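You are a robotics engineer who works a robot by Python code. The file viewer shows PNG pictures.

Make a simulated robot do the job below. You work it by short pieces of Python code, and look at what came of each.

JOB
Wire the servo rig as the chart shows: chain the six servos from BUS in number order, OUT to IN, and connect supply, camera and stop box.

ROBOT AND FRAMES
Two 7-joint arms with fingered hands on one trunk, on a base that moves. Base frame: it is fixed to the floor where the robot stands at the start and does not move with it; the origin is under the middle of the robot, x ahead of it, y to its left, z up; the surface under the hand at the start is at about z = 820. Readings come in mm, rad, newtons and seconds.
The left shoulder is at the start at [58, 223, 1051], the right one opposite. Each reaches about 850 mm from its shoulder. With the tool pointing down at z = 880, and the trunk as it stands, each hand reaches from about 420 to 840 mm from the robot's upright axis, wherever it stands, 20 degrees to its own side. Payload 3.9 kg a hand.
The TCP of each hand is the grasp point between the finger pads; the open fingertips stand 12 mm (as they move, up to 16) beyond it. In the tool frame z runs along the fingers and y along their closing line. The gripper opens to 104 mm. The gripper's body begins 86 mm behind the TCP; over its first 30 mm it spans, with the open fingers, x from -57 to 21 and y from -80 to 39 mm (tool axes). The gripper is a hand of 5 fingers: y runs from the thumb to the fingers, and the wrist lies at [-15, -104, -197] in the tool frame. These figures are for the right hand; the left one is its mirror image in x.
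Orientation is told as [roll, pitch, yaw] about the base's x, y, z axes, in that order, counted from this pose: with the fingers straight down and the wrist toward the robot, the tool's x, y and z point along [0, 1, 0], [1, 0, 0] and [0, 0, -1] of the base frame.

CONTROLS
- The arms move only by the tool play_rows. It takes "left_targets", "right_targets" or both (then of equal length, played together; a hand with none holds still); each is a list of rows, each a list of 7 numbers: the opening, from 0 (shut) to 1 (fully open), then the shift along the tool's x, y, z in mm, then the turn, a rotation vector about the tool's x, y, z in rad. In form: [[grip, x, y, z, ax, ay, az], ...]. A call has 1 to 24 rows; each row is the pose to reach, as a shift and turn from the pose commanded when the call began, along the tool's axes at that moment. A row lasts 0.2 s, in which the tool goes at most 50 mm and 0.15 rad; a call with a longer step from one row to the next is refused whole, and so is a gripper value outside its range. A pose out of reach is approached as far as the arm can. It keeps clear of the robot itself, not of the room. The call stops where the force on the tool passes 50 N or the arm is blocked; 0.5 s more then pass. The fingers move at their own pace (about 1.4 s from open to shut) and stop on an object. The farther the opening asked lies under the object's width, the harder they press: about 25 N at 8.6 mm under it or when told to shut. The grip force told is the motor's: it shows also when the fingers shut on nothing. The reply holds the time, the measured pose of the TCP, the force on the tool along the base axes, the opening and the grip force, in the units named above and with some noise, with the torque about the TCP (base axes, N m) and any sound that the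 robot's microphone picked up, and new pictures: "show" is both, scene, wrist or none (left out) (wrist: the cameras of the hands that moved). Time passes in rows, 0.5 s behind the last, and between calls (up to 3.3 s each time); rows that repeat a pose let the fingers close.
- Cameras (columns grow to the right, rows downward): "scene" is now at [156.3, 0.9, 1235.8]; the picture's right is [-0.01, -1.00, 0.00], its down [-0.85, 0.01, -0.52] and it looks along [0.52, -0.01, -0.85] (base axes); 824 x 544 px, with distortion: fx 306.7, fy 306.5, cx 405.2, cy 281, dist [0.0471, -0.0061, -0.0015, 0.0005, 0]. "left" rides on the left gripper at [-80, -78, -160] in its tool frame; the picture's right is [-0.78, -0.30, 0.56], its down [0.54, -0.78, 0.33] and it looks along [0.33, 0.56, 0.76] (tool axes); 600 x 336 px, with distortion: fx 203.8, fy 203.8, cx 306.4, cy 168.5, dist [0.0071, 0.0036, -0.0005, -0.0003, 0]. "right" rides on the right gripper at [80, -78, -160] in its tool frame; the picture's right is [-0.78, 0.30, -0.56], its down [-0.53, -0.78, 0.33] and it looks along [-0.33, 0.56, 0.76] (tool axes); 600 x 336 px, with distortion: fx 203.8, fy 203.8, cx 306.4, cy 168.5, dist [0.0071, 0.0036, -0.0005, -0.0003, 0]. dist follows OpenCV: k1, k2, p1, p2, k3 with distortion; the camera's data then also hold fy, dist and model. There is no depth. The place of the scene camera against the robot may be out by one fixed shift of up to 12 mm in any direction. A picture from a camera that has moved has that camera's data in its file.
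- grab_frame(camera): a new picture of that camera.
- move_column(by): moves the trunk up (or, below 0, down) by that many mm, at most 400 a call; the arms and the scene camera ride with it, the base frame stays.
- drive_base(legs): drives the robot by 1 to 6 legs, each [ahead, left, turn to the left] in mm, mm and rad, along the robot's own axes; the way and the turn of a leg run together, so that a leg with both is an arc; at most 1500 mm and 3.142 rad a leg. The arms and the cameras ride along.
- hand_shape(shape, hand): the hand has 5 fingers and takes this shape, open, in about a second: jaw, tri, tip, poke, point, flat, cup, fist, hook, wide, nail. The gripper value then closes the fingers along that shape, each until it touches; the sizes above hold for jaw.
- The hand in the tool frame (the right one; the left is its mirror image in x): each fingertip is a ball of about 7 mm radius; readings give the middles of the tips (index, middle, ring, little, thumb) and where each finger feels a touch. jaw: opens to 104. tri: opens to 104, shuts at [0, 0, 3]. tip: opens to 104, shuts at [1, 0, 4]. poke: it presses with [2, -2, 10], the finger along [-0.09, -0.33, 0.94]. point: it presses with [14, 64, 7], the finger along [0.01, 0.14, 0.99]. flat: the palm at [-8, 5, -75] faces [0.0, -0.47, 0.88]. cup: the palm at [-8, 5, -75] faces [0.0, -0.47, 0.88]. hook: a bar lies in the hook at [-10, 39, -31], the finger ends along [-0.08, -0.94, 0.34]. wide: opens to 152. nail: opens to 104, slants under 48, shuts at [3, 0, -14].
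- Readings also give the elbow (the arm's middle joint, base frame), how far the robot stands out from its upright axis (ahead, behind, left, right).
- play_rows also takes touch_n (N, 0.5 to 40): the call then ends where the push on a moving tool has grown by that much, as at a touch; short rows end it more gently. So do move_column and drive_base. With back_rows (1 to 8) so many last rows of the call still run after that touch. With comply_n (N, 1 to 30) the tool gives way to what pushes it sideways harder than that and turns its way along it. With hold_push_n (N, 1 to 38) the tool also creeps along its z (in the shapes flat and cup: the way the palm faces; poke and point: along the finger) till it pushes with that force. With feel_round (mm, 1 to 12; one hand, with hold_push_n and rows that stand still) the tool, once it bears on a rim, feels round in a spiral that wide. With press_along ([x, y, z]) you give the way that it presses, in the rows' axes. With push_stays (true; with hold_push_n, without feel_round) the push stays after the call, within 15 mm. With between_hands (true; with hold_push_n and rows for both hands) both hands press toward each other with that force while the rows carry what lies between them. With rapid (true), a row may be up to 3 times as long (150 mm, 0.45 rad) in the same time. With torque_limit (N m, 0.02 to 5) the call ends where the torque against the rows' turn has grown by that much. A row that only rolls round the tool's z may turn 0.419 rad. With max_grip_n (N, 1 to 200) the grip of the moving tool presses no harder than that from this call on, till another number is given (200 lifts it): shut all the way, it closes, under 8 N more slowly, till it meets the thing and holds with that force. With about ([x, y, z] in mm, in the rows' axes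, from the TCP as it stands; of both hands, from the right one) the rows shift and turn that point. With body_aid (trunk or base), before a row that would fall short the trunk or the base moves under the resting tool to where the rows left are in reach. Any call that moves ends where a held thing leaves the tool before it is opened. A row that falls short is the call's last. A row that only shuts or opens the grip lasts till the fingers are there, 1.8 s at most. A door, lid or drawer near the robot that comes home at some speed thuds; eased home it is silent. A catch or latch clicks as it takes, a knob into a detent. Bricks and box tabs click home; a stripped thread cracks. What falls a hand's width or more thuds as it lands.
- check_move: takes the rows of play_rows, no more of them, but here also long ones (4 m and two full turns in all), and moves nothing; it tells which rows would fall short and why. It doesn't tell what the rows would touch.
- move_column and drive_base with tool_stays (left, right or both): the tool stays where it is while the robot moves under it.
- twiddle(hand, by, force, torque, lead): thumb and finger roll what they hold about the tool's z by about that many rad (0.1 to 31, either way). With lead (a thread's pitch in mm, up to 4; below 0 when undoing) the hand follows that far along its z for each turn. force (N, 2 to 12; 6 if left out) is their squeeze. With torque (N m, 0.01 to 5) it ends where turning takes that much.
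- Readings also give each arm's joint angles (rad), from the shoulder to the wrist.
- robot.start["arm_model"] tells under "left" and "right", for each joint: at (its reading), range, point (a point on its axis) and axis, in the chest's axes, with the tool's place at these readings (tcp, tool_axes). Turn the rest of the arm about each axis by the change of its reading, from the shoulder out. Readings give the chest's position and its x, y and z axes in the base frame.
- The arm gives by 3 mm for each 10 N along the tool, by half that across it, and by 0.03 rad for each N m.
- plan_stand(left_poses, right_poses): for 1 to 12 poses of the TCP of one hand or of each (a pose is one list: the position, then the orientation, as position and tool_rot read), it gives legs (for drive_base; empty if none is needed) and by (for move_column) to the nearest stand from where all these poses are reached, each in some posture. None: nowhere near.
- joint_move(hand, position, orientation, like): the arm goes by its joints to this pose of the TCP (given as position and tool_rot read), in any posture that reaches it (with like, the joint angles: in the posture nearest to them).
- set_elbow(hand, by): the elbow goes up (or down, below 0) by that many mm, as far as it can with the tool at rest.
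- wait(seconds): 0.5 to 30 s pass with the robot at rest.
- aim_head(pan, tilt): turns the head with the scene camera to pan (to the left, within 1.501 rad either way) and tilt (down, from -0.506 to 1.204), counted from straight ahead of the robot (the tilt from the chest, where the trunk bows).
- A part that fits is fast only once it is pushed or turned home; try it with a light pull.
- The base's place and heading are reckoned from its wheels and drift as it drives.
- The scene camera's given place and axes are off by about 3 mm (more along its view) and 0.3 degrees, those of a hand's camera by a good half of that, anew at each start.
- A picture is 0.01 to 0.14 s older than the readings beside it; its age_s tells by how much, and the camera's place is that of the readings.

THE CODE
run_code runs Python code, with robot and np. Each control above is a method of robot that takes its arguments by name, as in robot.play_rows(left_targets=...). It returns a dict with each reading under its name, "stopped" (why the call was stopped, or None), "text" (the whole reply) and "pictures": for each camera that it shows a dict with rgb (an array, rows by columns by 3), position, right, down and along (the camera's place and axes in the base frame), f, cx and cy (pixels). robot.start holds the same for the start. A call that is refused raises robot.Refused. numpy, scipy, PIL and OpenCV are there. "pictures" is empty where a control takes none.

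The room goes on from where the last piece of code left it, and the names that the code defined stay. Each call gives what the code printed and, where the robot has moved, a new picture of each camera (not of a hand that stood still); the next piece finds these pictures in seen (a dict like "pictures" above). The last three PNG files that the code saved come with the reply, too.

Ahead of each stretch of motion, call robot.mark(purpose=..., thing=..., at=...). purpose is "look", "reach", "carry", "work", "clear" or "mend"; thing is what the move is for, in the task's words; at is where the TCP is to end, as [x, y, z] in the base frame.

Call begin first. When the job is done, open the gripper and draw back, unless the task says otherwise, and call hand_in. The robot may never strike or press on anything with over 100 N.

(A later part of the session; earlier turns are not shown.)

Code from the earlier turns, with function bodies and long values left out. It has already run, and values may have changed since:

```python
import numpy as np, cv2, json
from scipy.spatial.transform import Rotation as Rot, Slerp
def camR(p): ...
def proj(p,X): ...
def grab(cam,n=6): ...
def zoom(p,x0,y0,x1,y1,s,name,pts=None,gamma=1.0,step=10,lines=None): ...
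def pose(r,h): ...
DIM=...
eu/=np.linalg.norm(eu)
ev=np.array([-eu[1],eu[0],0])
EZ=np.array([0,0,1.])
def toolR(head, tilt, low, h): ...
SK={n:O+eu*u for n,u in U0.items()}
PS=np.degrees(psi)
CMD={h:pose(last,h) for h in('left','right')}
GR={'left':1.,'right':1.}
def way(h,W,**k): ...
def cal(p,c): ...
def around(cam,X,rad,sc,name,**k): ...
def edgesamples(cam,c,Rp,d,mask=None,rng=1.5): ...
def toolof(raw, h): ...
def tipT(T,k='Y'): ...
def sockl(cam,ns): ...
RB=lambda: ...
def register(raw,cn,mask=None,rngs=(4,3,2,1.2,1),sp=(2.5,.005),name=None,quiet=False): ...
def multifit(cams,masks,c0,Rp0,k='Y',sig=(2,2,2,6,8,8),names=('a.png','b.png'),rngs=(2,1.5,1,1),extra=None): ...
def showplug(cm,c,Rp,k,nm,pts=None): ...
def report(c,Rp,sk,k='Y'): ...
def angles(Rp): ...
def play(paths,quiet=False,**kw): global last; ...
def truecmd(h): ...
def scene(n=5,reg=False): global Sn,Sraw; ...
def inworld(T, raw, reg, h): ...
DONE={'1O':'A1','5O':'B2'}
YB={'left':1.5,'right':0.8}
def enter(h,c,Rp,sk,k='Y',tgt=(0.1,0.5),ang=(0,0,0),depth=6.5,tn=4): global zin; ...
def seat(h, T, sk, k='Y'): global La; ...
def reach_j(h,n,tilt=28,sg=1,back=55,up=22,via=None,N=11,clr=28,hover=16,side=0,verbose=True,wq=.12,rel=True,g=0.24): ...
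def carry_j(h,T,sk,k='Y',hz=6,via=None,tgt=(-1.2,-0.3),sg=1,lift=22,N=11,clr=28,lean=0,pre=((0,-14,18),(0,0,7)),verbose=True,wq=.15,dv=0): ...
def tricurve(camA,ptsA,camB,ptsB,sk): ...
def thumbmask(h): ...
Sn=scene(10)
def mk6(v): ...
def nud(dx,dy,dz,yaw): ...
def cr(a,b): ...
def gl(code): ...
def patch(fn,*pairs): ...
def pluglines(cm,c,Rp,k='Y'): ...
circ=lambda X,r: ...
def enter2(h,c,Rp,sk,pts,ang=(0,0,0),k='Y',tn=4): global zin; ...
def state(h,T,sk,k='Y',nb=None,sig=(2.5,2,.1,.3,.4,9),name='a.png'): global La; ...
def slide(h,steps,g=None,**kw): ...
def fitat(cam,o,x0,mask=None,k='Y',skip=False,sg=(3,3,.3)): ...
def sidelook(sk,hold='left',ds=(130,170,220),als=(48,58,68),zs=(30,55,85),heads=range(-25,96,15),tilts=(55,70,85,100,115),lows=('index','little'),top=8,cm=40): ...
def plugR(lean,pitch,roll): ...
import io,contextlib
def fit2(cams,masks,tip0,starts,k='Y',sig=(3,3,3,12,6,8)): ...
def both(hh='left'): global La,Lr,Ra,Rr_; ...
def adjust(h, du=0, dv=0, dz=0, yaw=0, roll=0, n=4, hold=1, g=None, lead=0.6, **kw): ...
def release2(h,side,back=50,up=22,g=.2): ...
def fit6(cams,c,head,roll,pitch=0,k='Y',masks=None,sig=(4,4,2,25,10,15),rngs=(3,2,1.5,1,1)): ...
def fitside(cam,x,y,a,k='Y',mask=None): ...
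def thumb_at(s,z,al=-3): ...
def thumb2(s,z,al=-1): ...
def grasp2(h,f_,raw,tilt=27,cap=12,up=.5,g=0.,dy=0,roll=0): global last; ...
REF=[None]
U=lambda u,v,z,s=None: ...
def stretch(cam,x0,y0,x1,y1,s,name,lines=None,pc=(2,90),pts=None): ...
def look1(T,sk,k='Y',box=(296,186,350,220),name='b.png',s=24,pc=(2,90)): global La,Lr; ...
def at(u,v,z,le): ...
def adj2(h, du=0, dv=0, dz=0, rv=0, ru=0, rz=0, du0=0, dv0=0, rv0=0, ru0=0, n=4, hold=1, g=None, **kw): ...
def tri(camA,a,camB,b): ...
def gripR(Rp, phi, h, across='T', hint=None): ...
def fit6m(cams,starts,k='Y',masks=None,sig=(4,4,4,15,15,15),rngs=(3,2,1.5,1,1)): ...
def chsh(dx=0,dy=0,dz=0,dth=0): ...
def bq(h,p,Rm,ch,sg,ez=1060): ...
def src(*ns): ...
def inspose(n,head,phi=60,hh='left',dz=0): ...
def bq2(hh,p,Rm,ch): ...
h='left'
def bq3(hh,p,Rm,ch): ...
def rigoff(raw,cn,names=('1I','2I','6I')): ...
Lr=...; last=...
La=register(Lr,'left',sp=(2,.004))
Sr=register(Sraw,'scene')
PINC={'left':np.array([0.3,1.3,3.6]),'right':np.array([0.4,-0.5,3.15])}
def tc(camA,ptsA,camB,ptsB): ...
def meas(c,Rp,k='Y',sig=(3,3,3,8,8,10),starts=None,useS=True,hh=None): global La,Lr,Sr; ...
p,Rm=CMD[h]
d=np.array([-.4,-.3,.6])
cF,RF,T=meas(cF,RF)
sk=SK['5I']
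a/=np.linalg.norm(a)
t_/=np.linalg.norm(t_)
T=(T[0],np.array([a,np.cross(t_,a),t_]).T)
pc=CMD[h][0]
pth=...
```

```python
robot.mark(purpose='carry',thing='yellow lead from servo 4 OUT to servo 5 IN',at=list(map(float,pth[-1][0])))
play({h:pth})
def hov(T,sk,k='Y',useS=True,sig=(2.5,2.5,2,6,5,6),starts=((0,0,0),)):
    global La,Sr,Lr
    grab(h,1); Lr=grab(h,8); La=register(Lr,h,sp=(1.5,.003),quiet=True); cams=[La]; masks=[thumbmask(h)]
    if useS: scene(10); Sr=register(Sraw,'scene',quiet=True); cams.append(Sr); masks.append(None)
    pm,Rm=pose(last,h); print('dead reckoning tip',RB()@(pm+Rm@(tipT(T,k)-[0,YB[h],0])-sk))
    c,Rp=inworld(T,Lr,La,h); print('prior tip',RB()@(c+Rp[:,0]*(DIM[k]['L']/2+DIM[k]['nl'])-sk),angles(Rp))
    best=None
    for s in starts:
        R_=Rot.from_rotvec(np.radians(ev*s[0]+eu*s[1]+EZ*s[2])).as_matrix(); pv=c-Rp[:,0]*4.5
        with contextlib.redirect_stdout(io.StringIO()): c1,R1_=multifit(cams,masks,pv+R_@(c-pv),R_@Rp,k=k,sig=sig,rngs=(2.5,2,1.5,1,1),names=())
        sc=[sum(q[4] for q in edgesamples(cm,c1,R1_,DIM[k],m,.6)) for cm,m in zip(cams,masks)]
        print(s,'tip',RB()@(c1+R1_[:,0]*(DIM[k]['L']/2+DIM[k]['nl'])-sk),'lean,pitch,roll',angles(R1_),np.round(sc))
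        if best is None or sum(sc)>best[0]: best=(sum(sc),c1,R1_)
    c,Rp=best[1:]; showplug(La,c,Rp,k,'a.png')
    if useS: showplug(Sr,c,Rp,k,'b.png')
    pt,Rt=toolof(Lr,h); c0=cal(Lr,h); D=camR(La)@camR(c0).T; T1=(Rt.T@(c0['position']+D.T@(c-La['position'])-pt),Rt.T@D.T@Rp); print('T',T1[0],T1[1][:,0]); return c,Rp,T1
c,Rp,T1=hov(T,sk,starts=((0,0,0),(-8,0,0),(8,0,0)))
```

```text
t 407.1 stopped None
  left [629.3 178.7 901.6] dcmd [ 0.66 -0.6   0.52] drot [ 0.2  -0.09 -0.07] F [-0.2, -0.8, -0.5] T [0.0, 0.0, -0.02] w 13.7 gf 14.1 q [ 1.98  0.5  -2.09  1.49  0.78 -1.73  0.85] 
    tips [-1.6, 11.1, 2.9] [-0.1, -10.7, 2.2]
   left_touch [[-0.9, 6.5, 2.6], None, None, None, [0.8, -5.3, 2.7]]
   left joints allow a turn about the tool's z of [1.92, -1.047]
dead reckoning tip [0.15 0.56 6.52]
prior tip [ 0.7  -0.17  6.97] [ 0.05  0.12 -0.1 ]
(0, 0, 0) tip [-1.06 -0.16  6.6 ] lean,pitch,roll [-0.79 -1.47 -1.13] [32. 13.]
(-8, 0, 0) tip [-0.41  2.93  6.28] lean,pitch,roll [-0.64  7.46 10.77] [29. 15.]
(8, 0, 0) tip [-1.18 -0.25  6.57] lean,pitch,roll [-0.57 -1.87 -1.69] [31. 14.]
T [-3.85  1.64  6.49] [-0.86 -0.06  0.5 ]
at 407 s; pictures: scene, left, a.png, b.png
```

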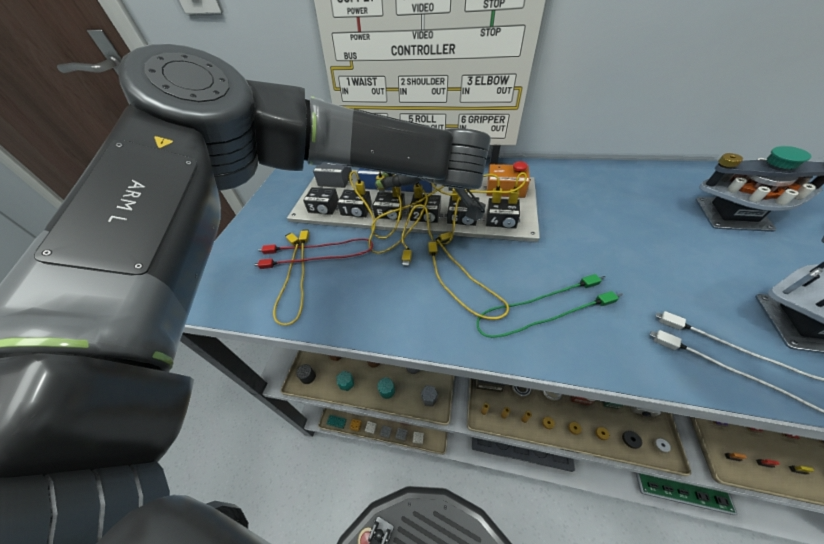

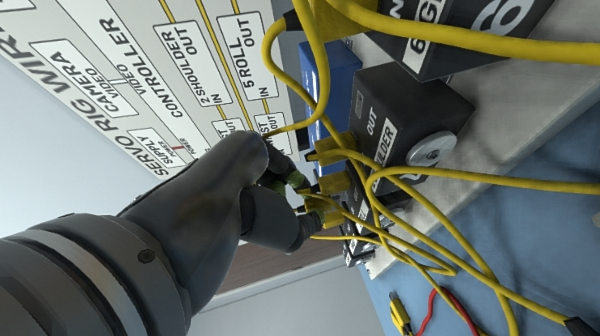

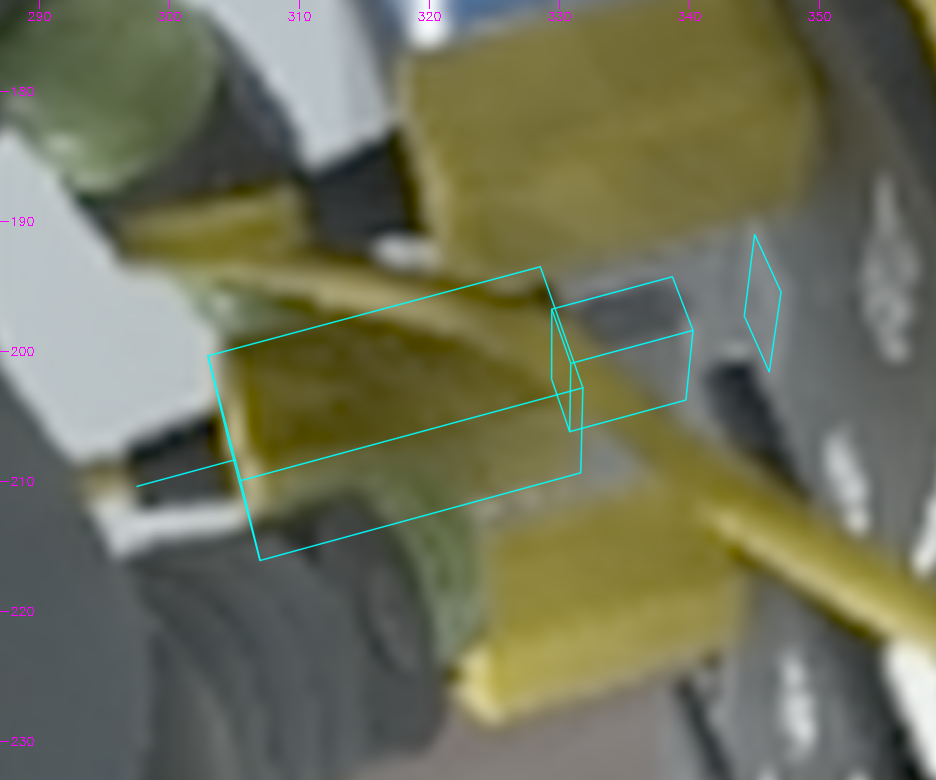

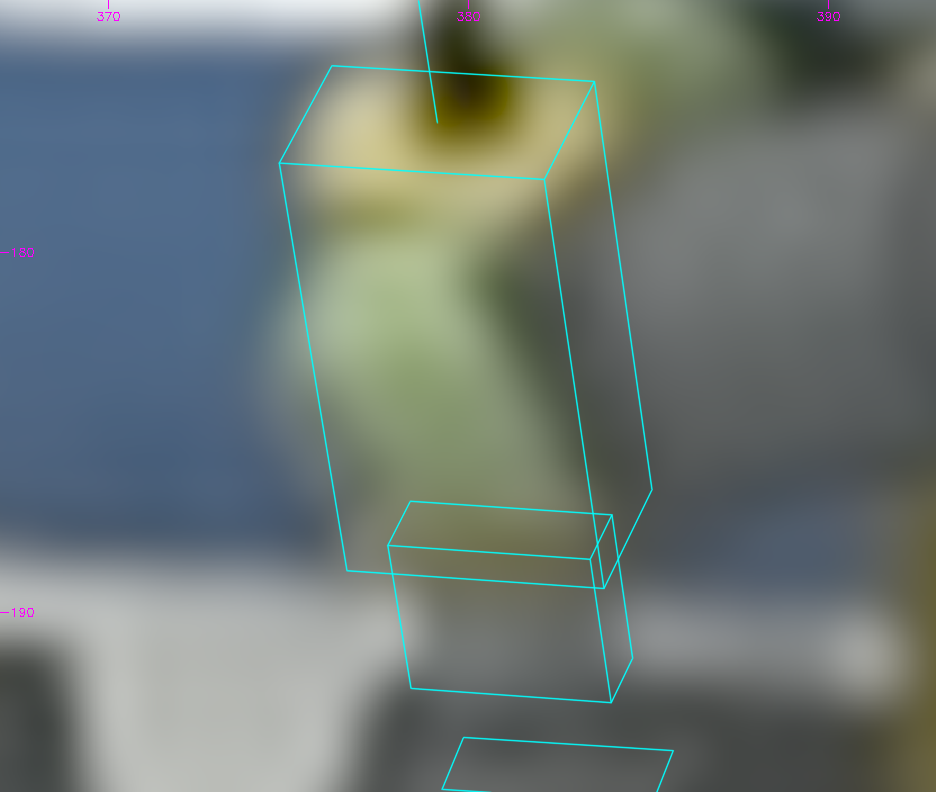

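```python
c2,Rp2=inworld(T,Lr,La,h); pv=c2-Rp2[:,0]*4.5; R_=Rot.from_rotvec(ev*np.radians(3)).as_matrix(); c2=pv+R_@(c2-pv); Rp2=R_@Rp2; report(c2,Rp2,sk)
stretch(Sr,366,170,400,202,30,'a.png',pc=(2,85))
stretch(Sr,366,170,400,202,30,'b.png',lines=sockl(Sr,['5I'])+pluglines(Sr,c2,Rp2),pc=(2,85))
stretch(La,316,184,356,212,30,'c.png',lines=sockl(La,['5I'])+pluglines(La,c2,Rp2),pc=(2,95))
```

```text
tip rel socket (u,v,z) [-0.67 -0.17  7.01] axis [-0.05  0.   -1.  ] width dir [ 1.   -0.   -0.05]
at 407 s; pictures: a.png, b.png, c.png
```

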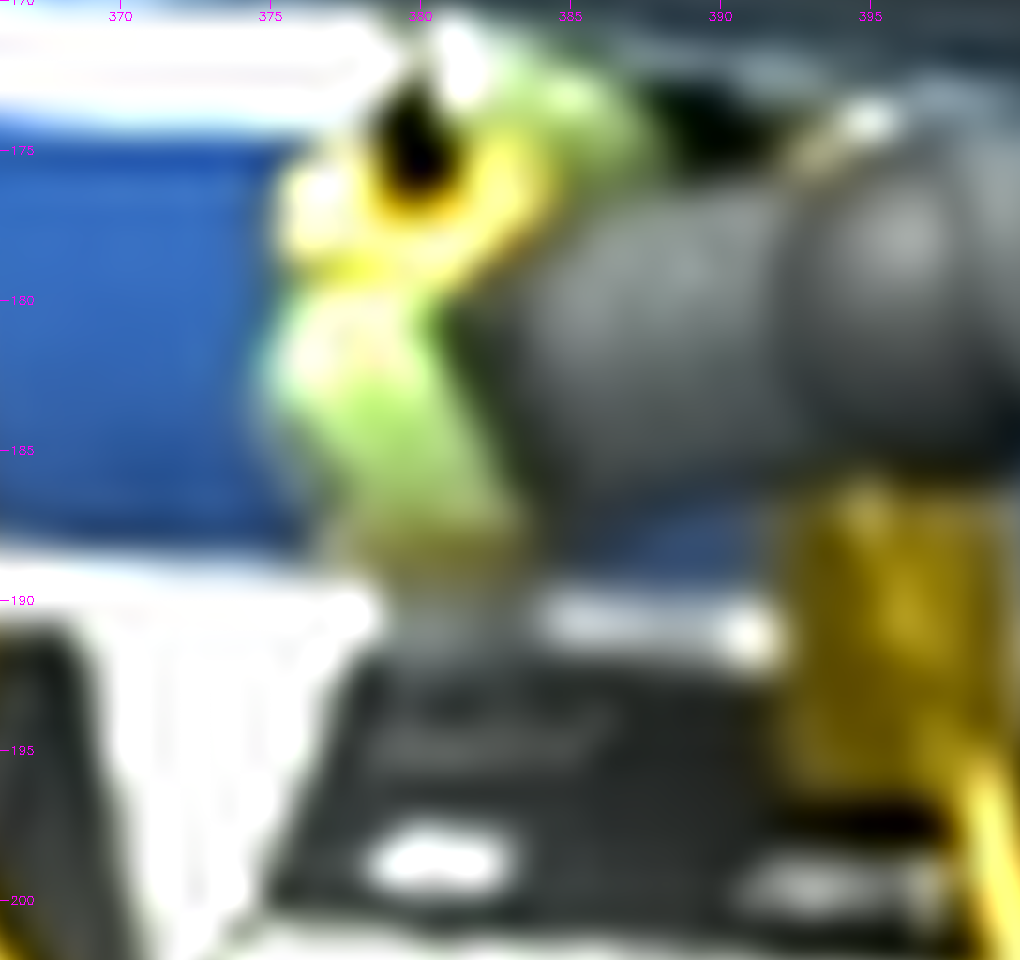

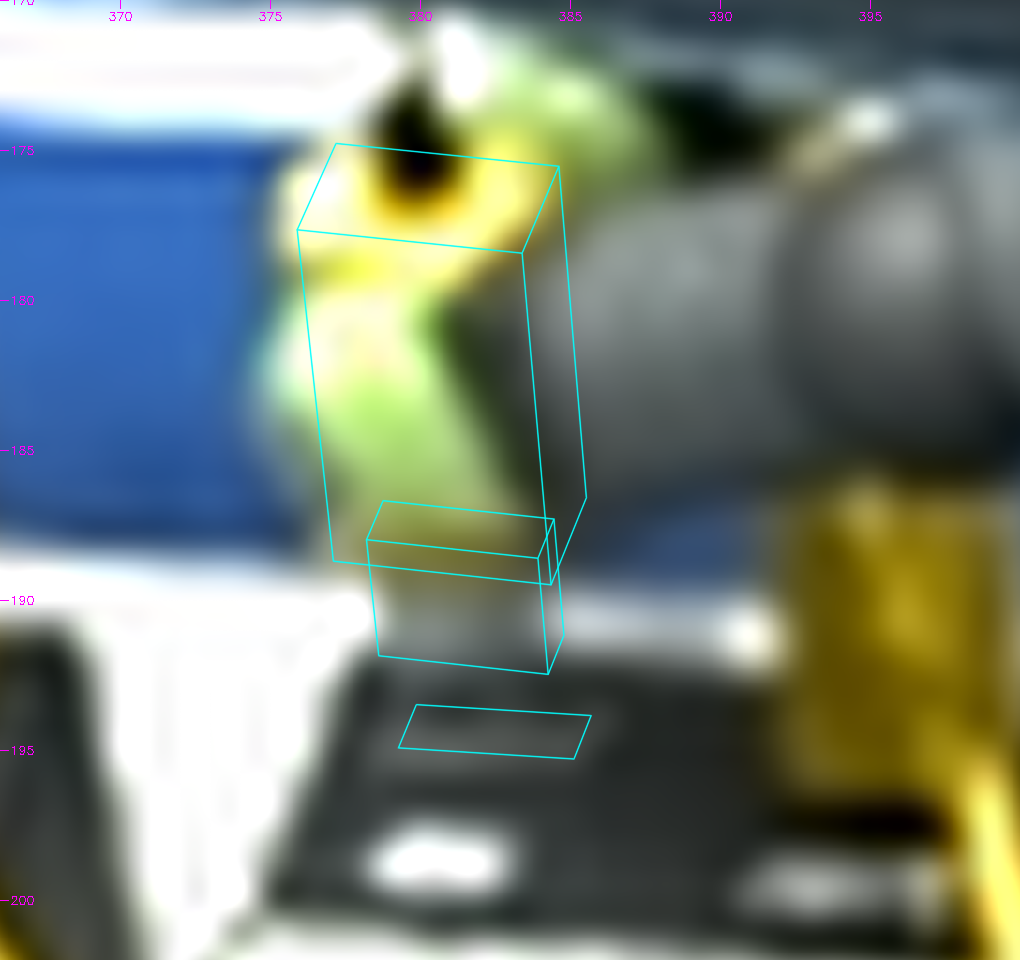

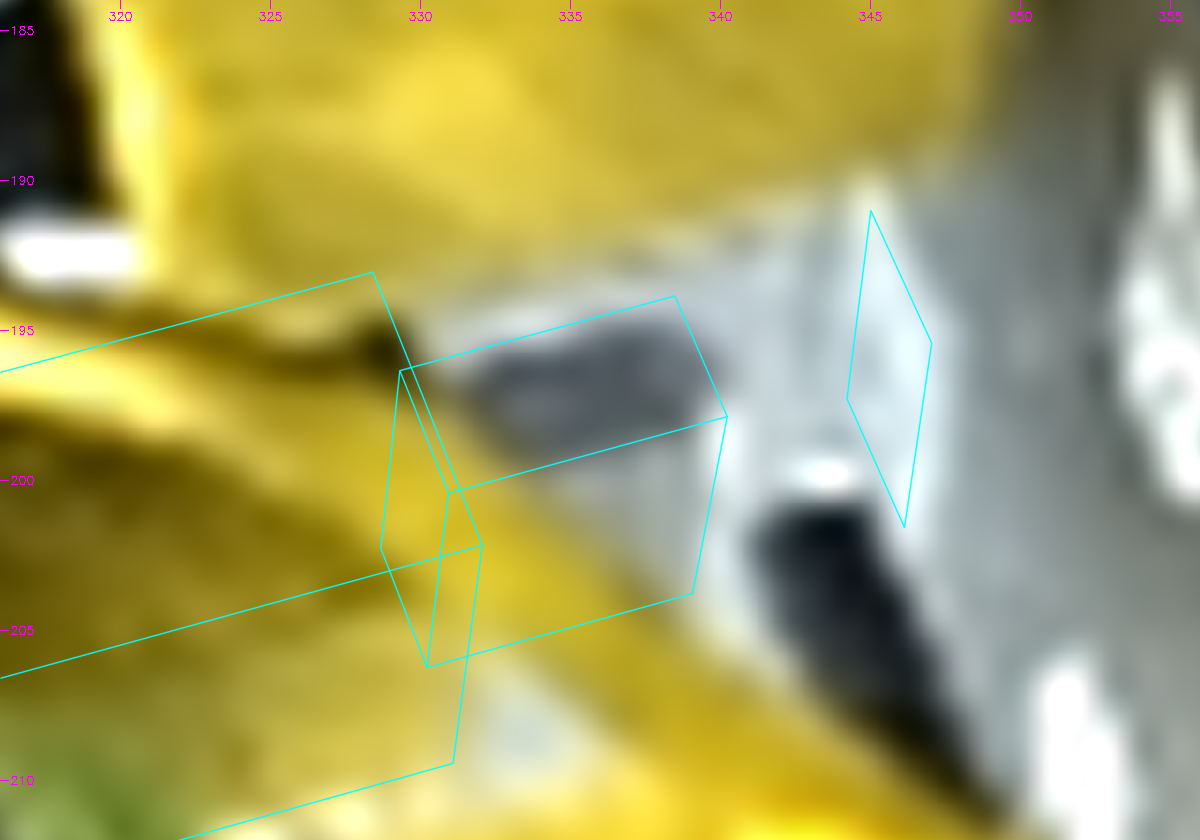

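```python
robot.mark(purpose='work',thing='yellow plug into servo 5 IN',at=list(map(float,CMD[h][0]-EZ*16)))
c2=c2-eu*0.3-ev*0.4; CMD[h]=(truecmd(h),CMD[h][1])
enter(h,c2,Rp2,sk,tgt=(0.3,0.1),ang=(-6,0,0),depth=6.5,tn=4)
def pics(T,sk,k='Y',bs=(17,16),bl=(26,18),useS=True):
    global La,Sr,Lr
    grab(h,1); Lr=grab(h,8); La=register(Lr,h,sp=(1.5,.003),quiet=True); c,Rp=inworld(T,Lr,La,h); report(c,Rp,sk,k); print('angles',angles(Rp))
    n=[min(SK,key=lambda n:np.linalg.norm(SK[n]-sk))]
    u,v=proj(La,sk+EZ*10)[0].round().astype(int); stretch(La,u-bl[0],v-bl[1],u+bl[0],v+bl[1],22,'a.png',lines=sockl(La,n)+pluglines(La,c,Rp,k),pc=(2,95))
    if useS:
        scene(10); Sr=register(Sraw,'scene',quiet=True); u,v=proj(Sr,sk+EZ*12)[0].round().astype(int); stretch(Sr,u-bs[0],v-bs[1],u+bs[0],v+bs[1],26,'b.png',lines=sockl(Sr,n)+pluglines(Sr,c,Rp,k),pc=(2,88))
    return c,Rp
pt,Rt=toolof(Lr,h); c0=cal(Lr,h); D=camR(La)@camR(c0).T; T=(Rt.T@(c0['position']+D.T@(c2-La['position'])-pt),Rt.T@D.T@Rp2)
c,Rp=pics(T,sk)
```

```text
t 409.1 stopped stopped in row 7 (left hand): the force on the tool changed by as much as was asked; the commanded pose now lies on the row's line, as far along as the tool got
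  left [630.6 180.3 892.4] dcmd [0. 0. 0.] drot [0. 0. 0.] F [-0.1, 0.5, 0.4] T [-0.01, -0.04, -0.04] w 13.7 gf 13.9 q [ 1.97  0.55 -2.05  1.51  0.79 -1.68  0.89] 
    tips [-1.6, 11.1, 2.9] [-0.1, -10.7, 2.2]
   left_touch [[-0.8, 7.5, 3.0], None, None, None, [0.2, -5.1, 2.6]]
   left joints allow a turn about the tool's z of [1.92, -1.222]
   stopped in row 7 (left hand) the force on the tool changed by as much as was asked; the commanded pose now lies on the row's line, as far along as the tool got
moved [-1.24  1.65 -9.2 ] -> tip z about -2.2
tip rel socket (u,v,z) [ 0.91  1.45 -2.64] axis [ 0.05 -0.   -1.  ] width dir [ 1.   -0.    0.05]
angles [-2.94 -0.02 -0.23]
at 409 s; pictures: scene, left, a.png, b.png
```

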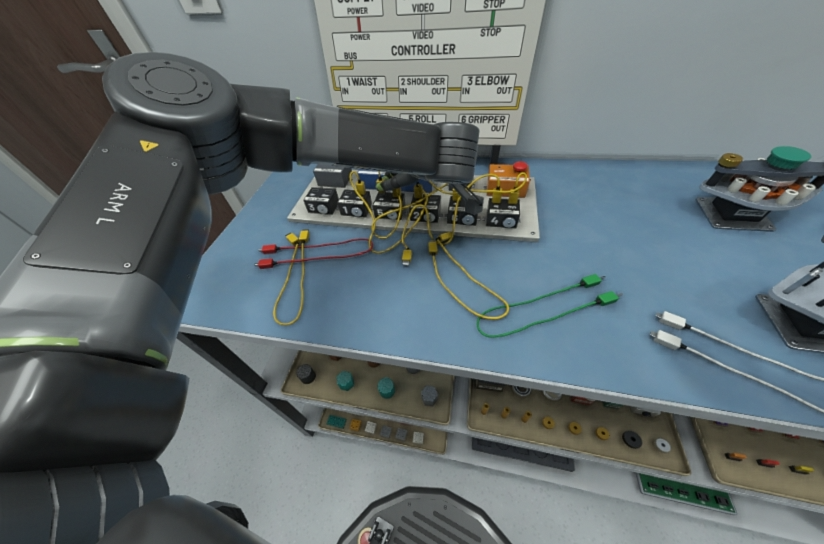

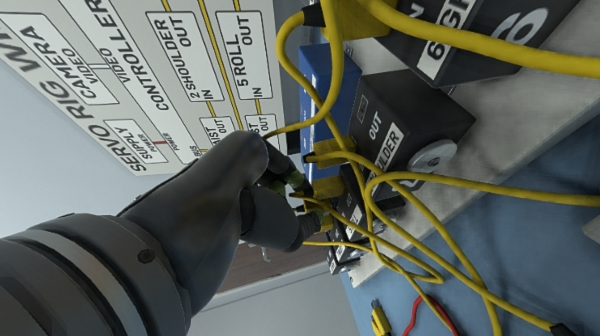

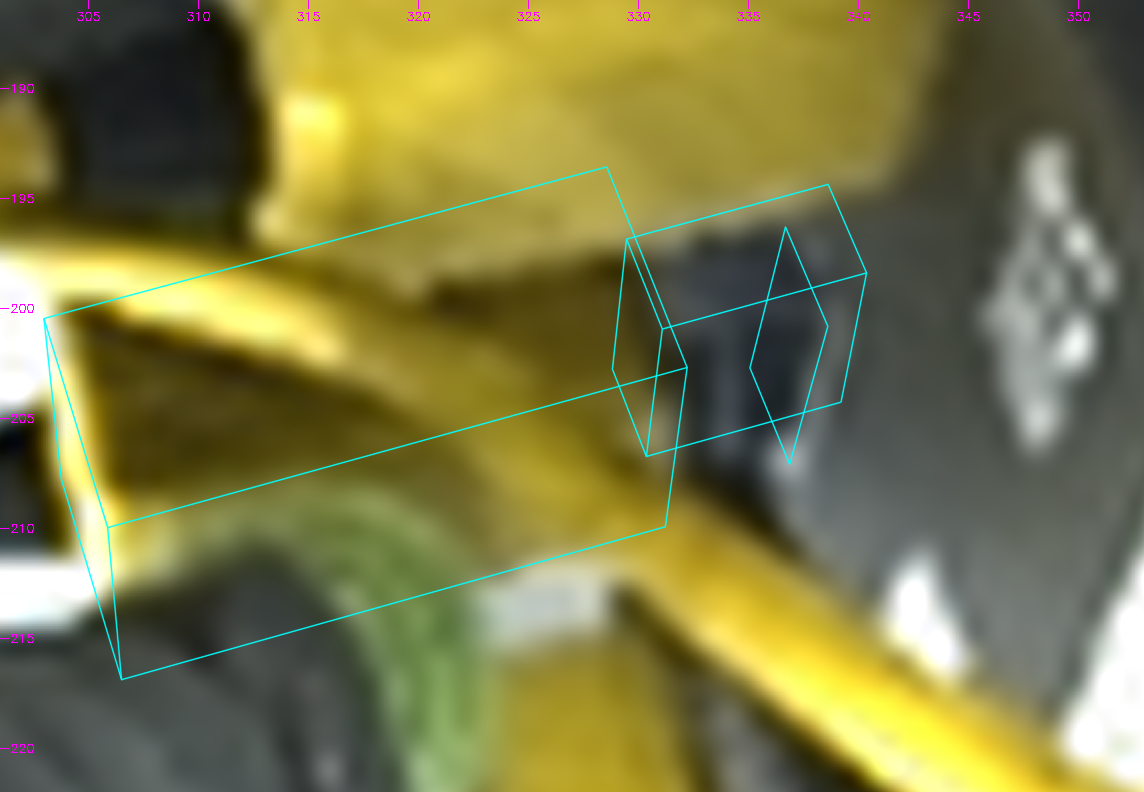

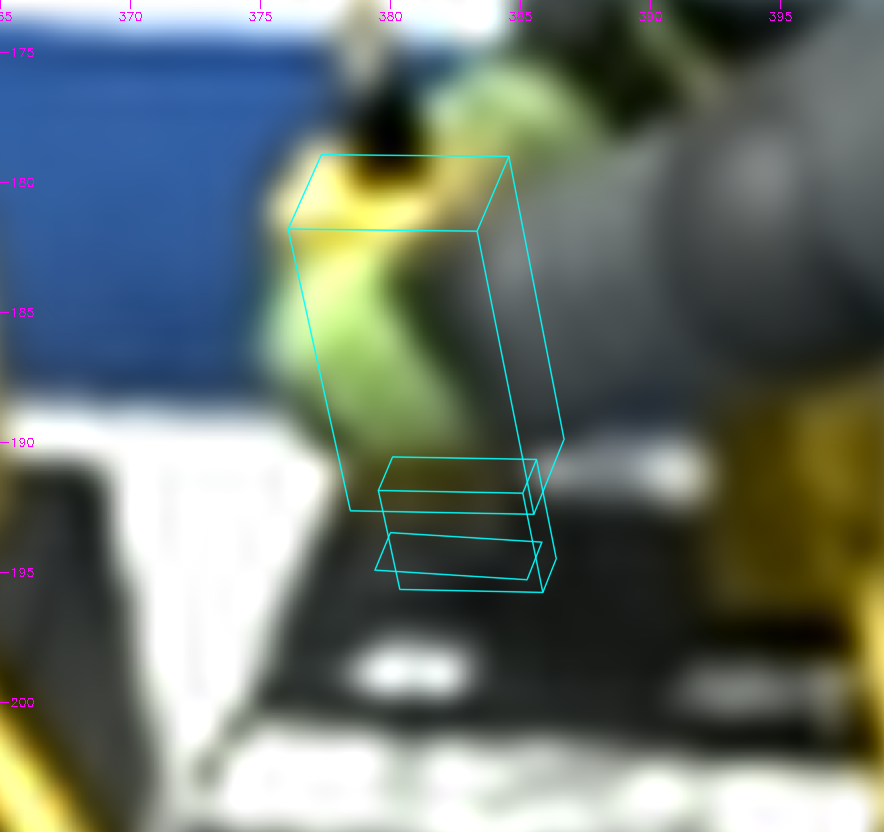

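```python
r=adj2(h,du=-0.8,dz=12,ru=3.5,dv0=-0.8,rv=1.5,n=6,hold=1)
c,Rp=pics(T,sk)
```

```text
t 410.5 stopped None
  left [628.5 180.3 884.7] dcmd [ 0.92 -0.71  5.35] drot [-0.19 -0.27  0.07] F [1.6, 0.3, 11.2] T [-0.09, -0.04, 0.03] w 13.6 gf 13.8 q [ 1.95  0.55 -2.07  1.54  0.72 -1.7   0.96] 
    tips [-1.6, 11.1, 2.9] [1.9, -9.7, 1.1]
   left_touch [[-1.7, 7.0, 3.1], None, None, None, [1.8, -4.2, 1.7]]
   left joints allow a turn about the tool's z of [2.094, -1.222]
moved [-0.51 -2.04 -7.7 ] F uvz [ 0.09  1.63 11.2 ]
tip rel socket (u,v,z) [-0.09  1.51 -9.32] axis [ 0.03  0.07 -1.  ] width dir [ 1.   -0.01  0.03]
angles [-1.75  3.89 -0.26]
at 411 s; pictures: scene, left, a.png, b.png
```

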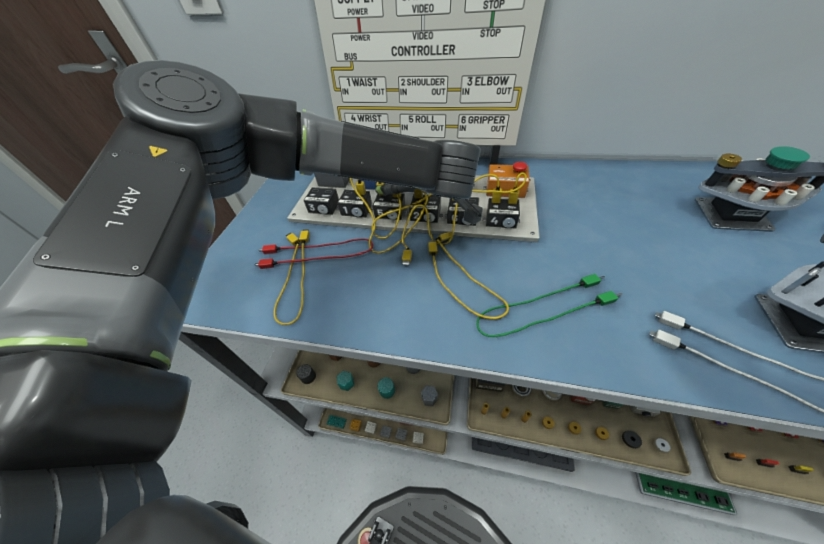

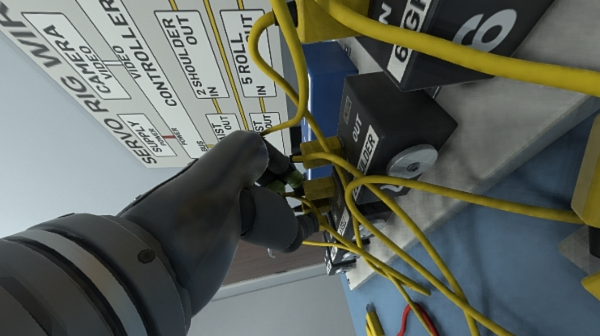

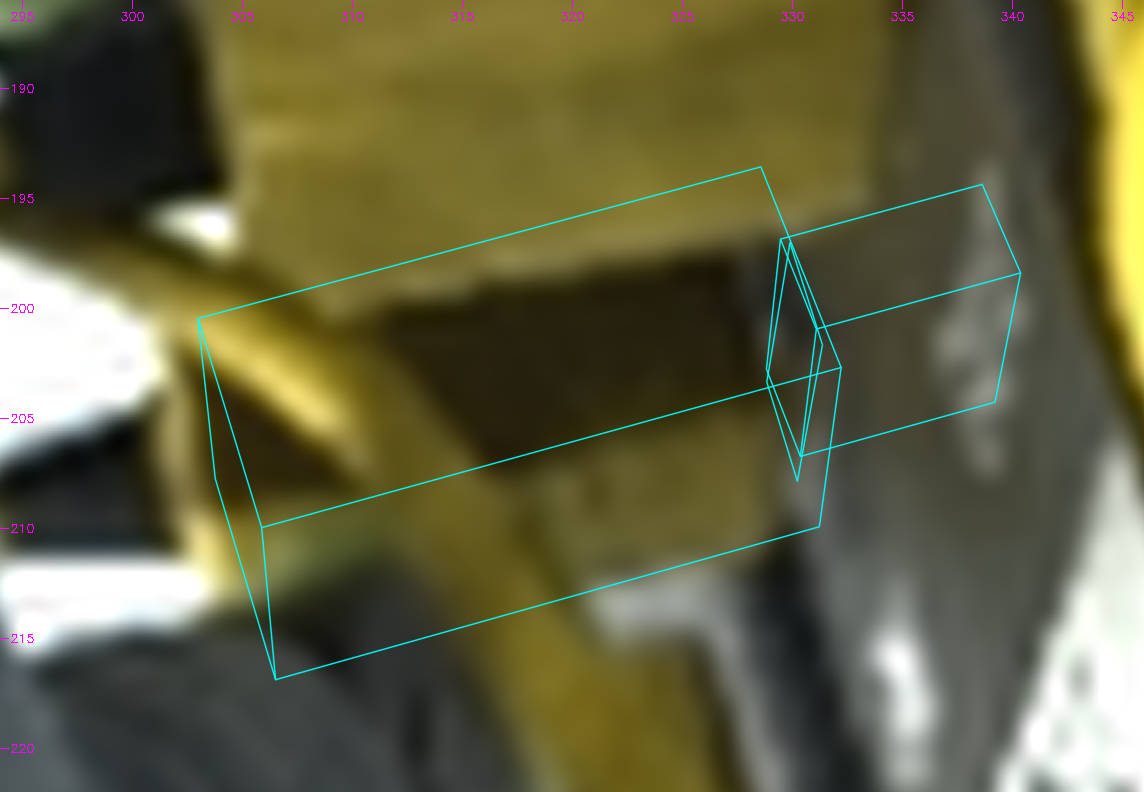

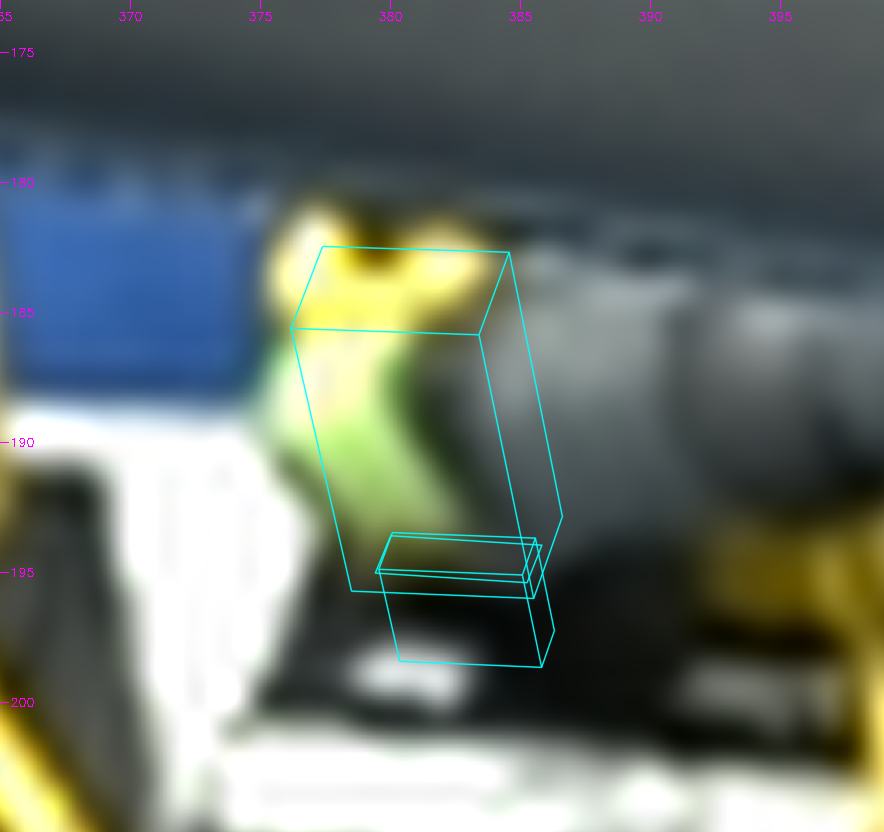

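```python
r=adj2(h,du=-0.2,dz=6,ru=2,dv=0.6,n=4,hold=1)
c,Rp=pics(T,sk)
```

```text
t 411.6 stopped None
  left [627.9 180.  883.6] dcmd [ 0.04 -1.36 10.24] drot [-0.35 -0.66  0.44] F [-0.3, -0.8, 18.5] T [-0.22, -0.06, 0.02] w 13.6 gf 13.5 q [ 1.93  0.55 -2.07  1.54  0.69 -1.71  1.  ] 
    tips [-1.6, 11.1, 2.9] [3.0, -9.6, 0.4]
   left_touch [[-0.7, 6.8, 3.3], None, None, None, [3.1, -4.7, 1.9]]
   left joints allow a turn about the tool's z of [2.094, -1.222]
   heard snap
moved [ 0.15 -0.65 -1.1 ] F uvz [ 0.7  -0.48 18.5 ]
tip rel socket (u,v,z) [  0.89   2.94 -12.11] axis [ 0.03  0.11 -0.99] width dir [1.   0.   0.04]
angles [-1.98  6.11  0.  ]
at 412 s; pictures: scene, a.png, b.png
```

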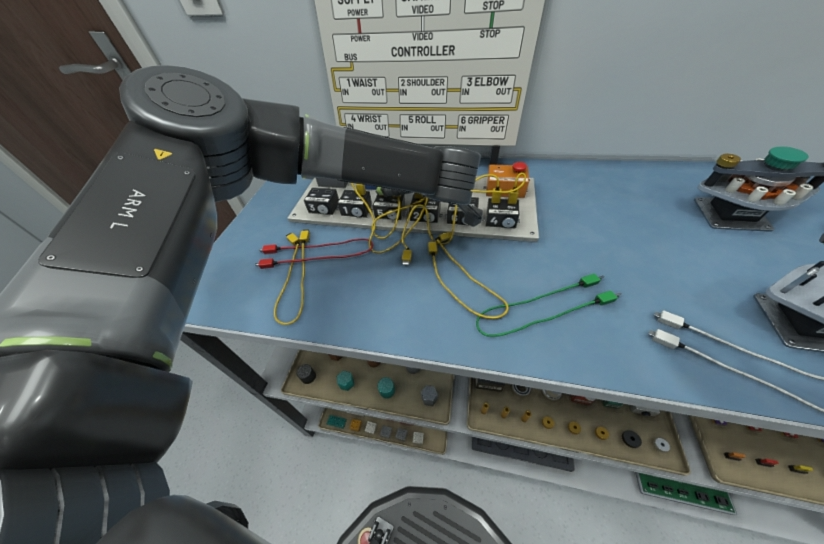

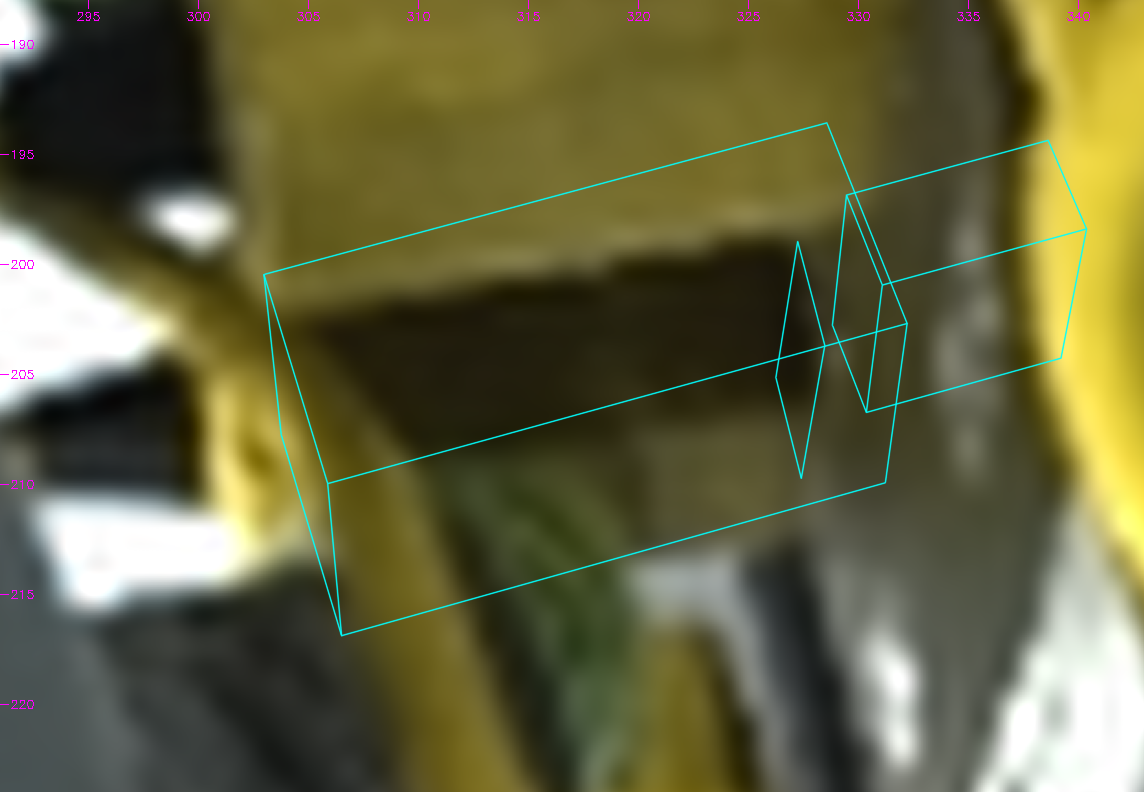

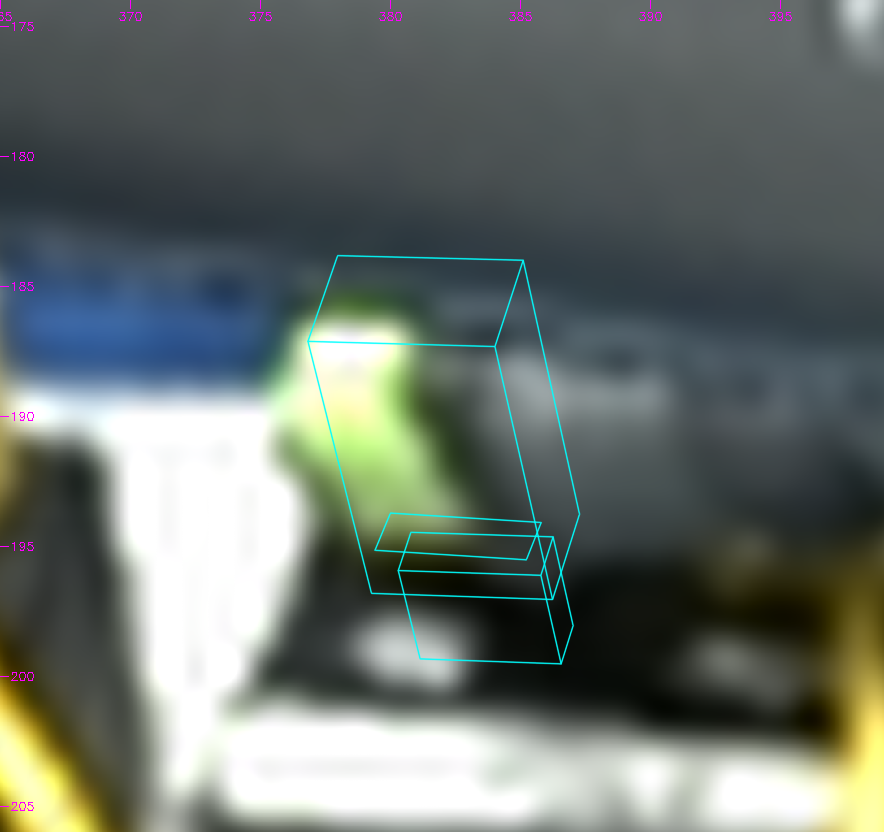

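```python
DONE['5I']='F2'
def releaseT(h,back=48,up=20,g=.24,side=0):
    CMD[h]=(truecmd(h),CMD[h][1]); pm=pose(last,h)[0]; e=CMD[h][0]-pm; Rm=CMD[h][1]; q=pm+0.5*e*[1,1,0]+EZ*2.5+ev*side
    d=-Rm[:,2]*[1,1,0]; d/=np.linalg.norm(d)
    return [(pm+e*[1,1,.5],Rm,GR[h]),(pm+e*[.8,.8,0],Rm,.13),(q,Rm,g),(q+d*2+EZ*1,Rm,g)],(q+d*back+EZ*up,Rm,g)
rel_,w1=releaseT(h)
robot.mark(purpose='clear',thing='yellow plug in servo 5 IN',at=list(map(float,w1[0])))
play({h:rel_},quiet=True); print(last['left_force'],last['left_gripper_width'])
play({h:way(h,[w1],v=12,w=.1)},touch_n=3.5)
scene(6); around(Sn,sk+EZ*30+eu*40,50,10,'a.png'); Lr=grab(h,4); zoom(Lr,230,60,420,270,5,'b.png')
```

```text
[-1.5, -0.4, 0.8] 23.6
t 415.6 stopped None
  left [633.  133.9 906.5] dcmd [-0.72  0.7   0.4 ] drot [-0.3   0.17  0.36] F [-0.5, -0.2, -0.3] T [0.01, 0.01, 0.0] w 23.3 gf 0.0 q [ 1.95  0.44 -2.03  1.49  0.76 -1.78  0.97] 
    tips [0.0, 18.8, 4.2] [-0.4, -20.7, 2.5]
   left joints allow a turn about the tool's z of [2.094, -1.047]
at 416 s; pictures: scene, left, a.png, b.png
```

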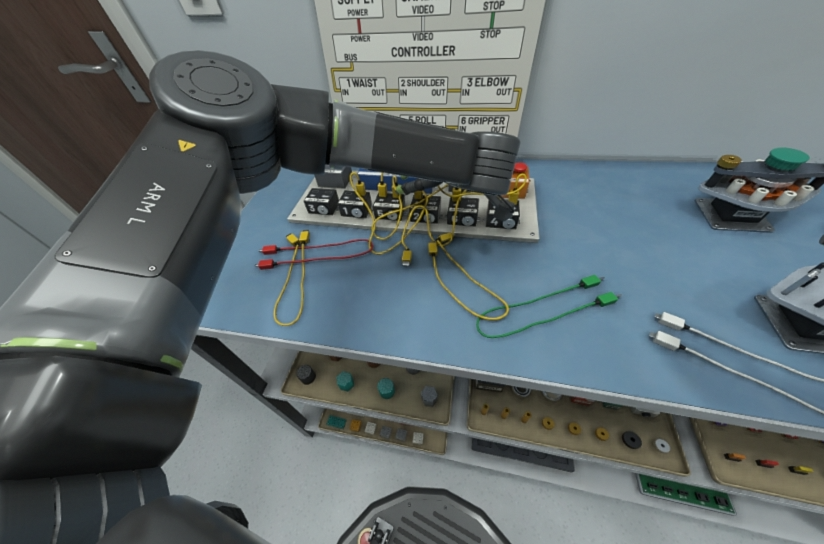

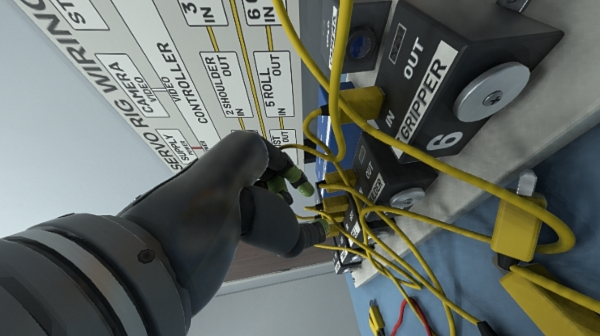

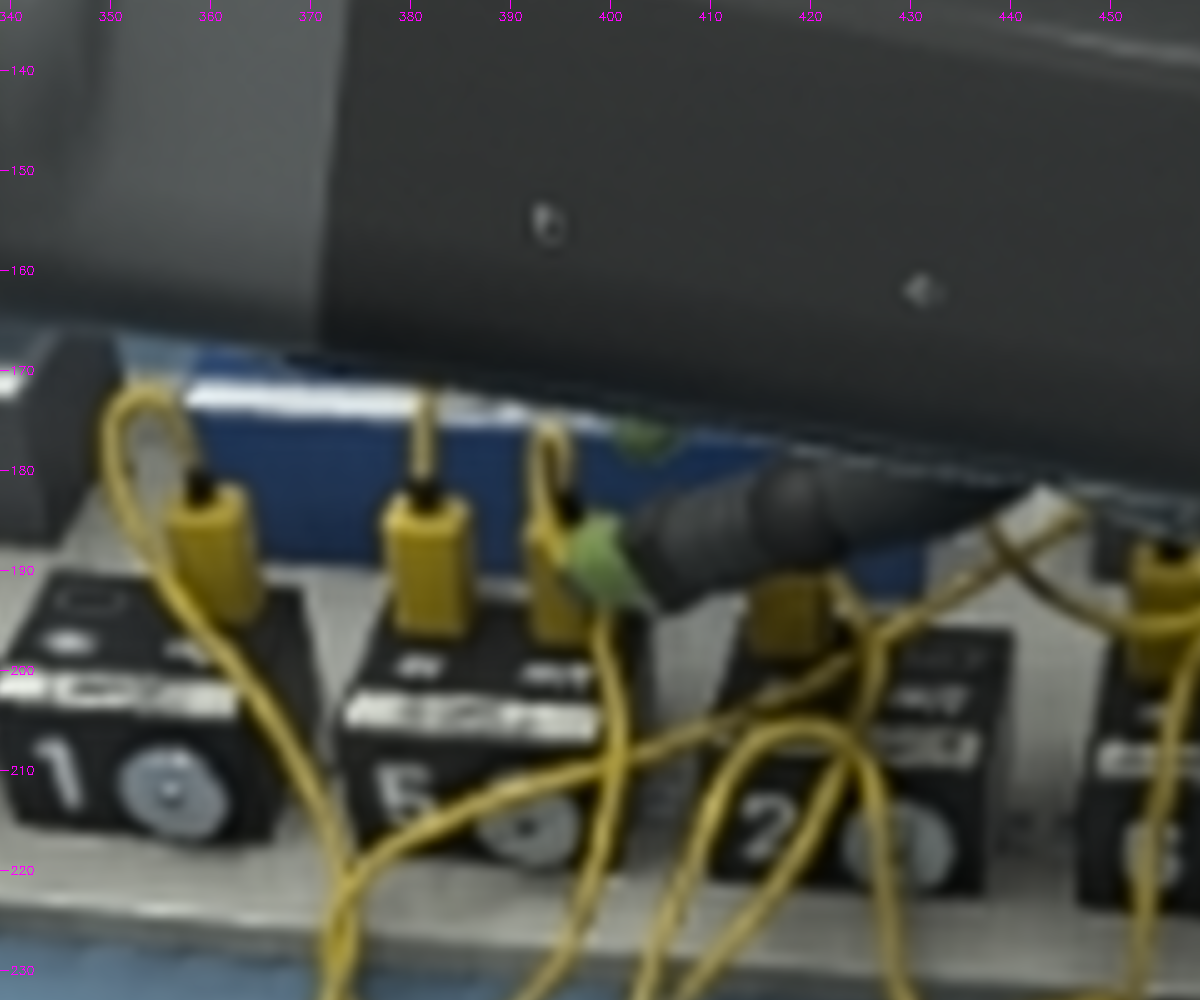

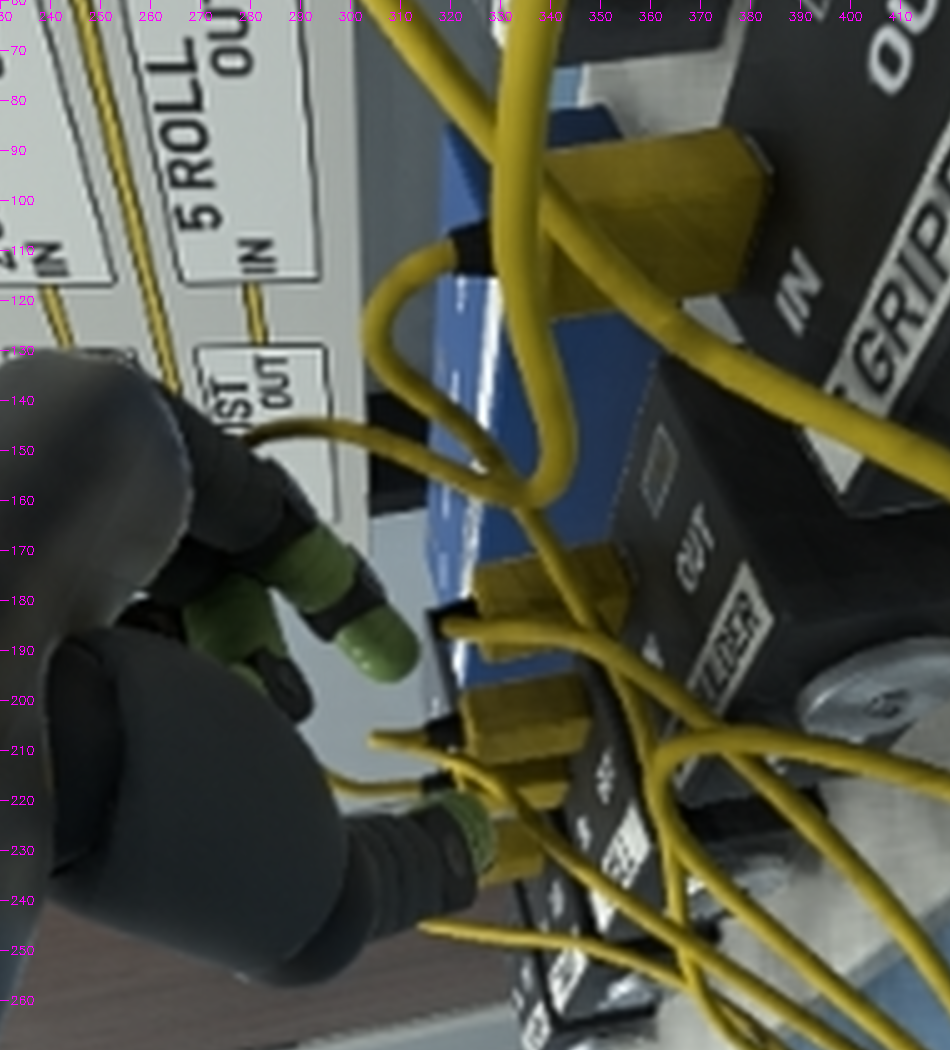

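```python
Lr=grab(h,8); La=register(Lr,h,sp=(1.5,.003)); scene(8); Sr=register(Sraw,'scene')
zoom(Lr,440,150,600,336,6,'a.png',gamma=.7)
around(Sr,np.array([575,35,830.]),25,18,'b.png',gamma=.8); print(La['position'])
```

```text
register left N 326 med 0.182 shift(u,v,z) [-0.97  0.73  0.01] turn mrad [ 0.46 -0.91  0.12]
register scene N 205 med 0.182 shift(u,v,z) [-0.61 -0.42  0.77] turn mrad [ 1.14 -0.11  1.92]
[593.14 -57.45 924.75]
at 416 s; pictures: a.png, b.png
```

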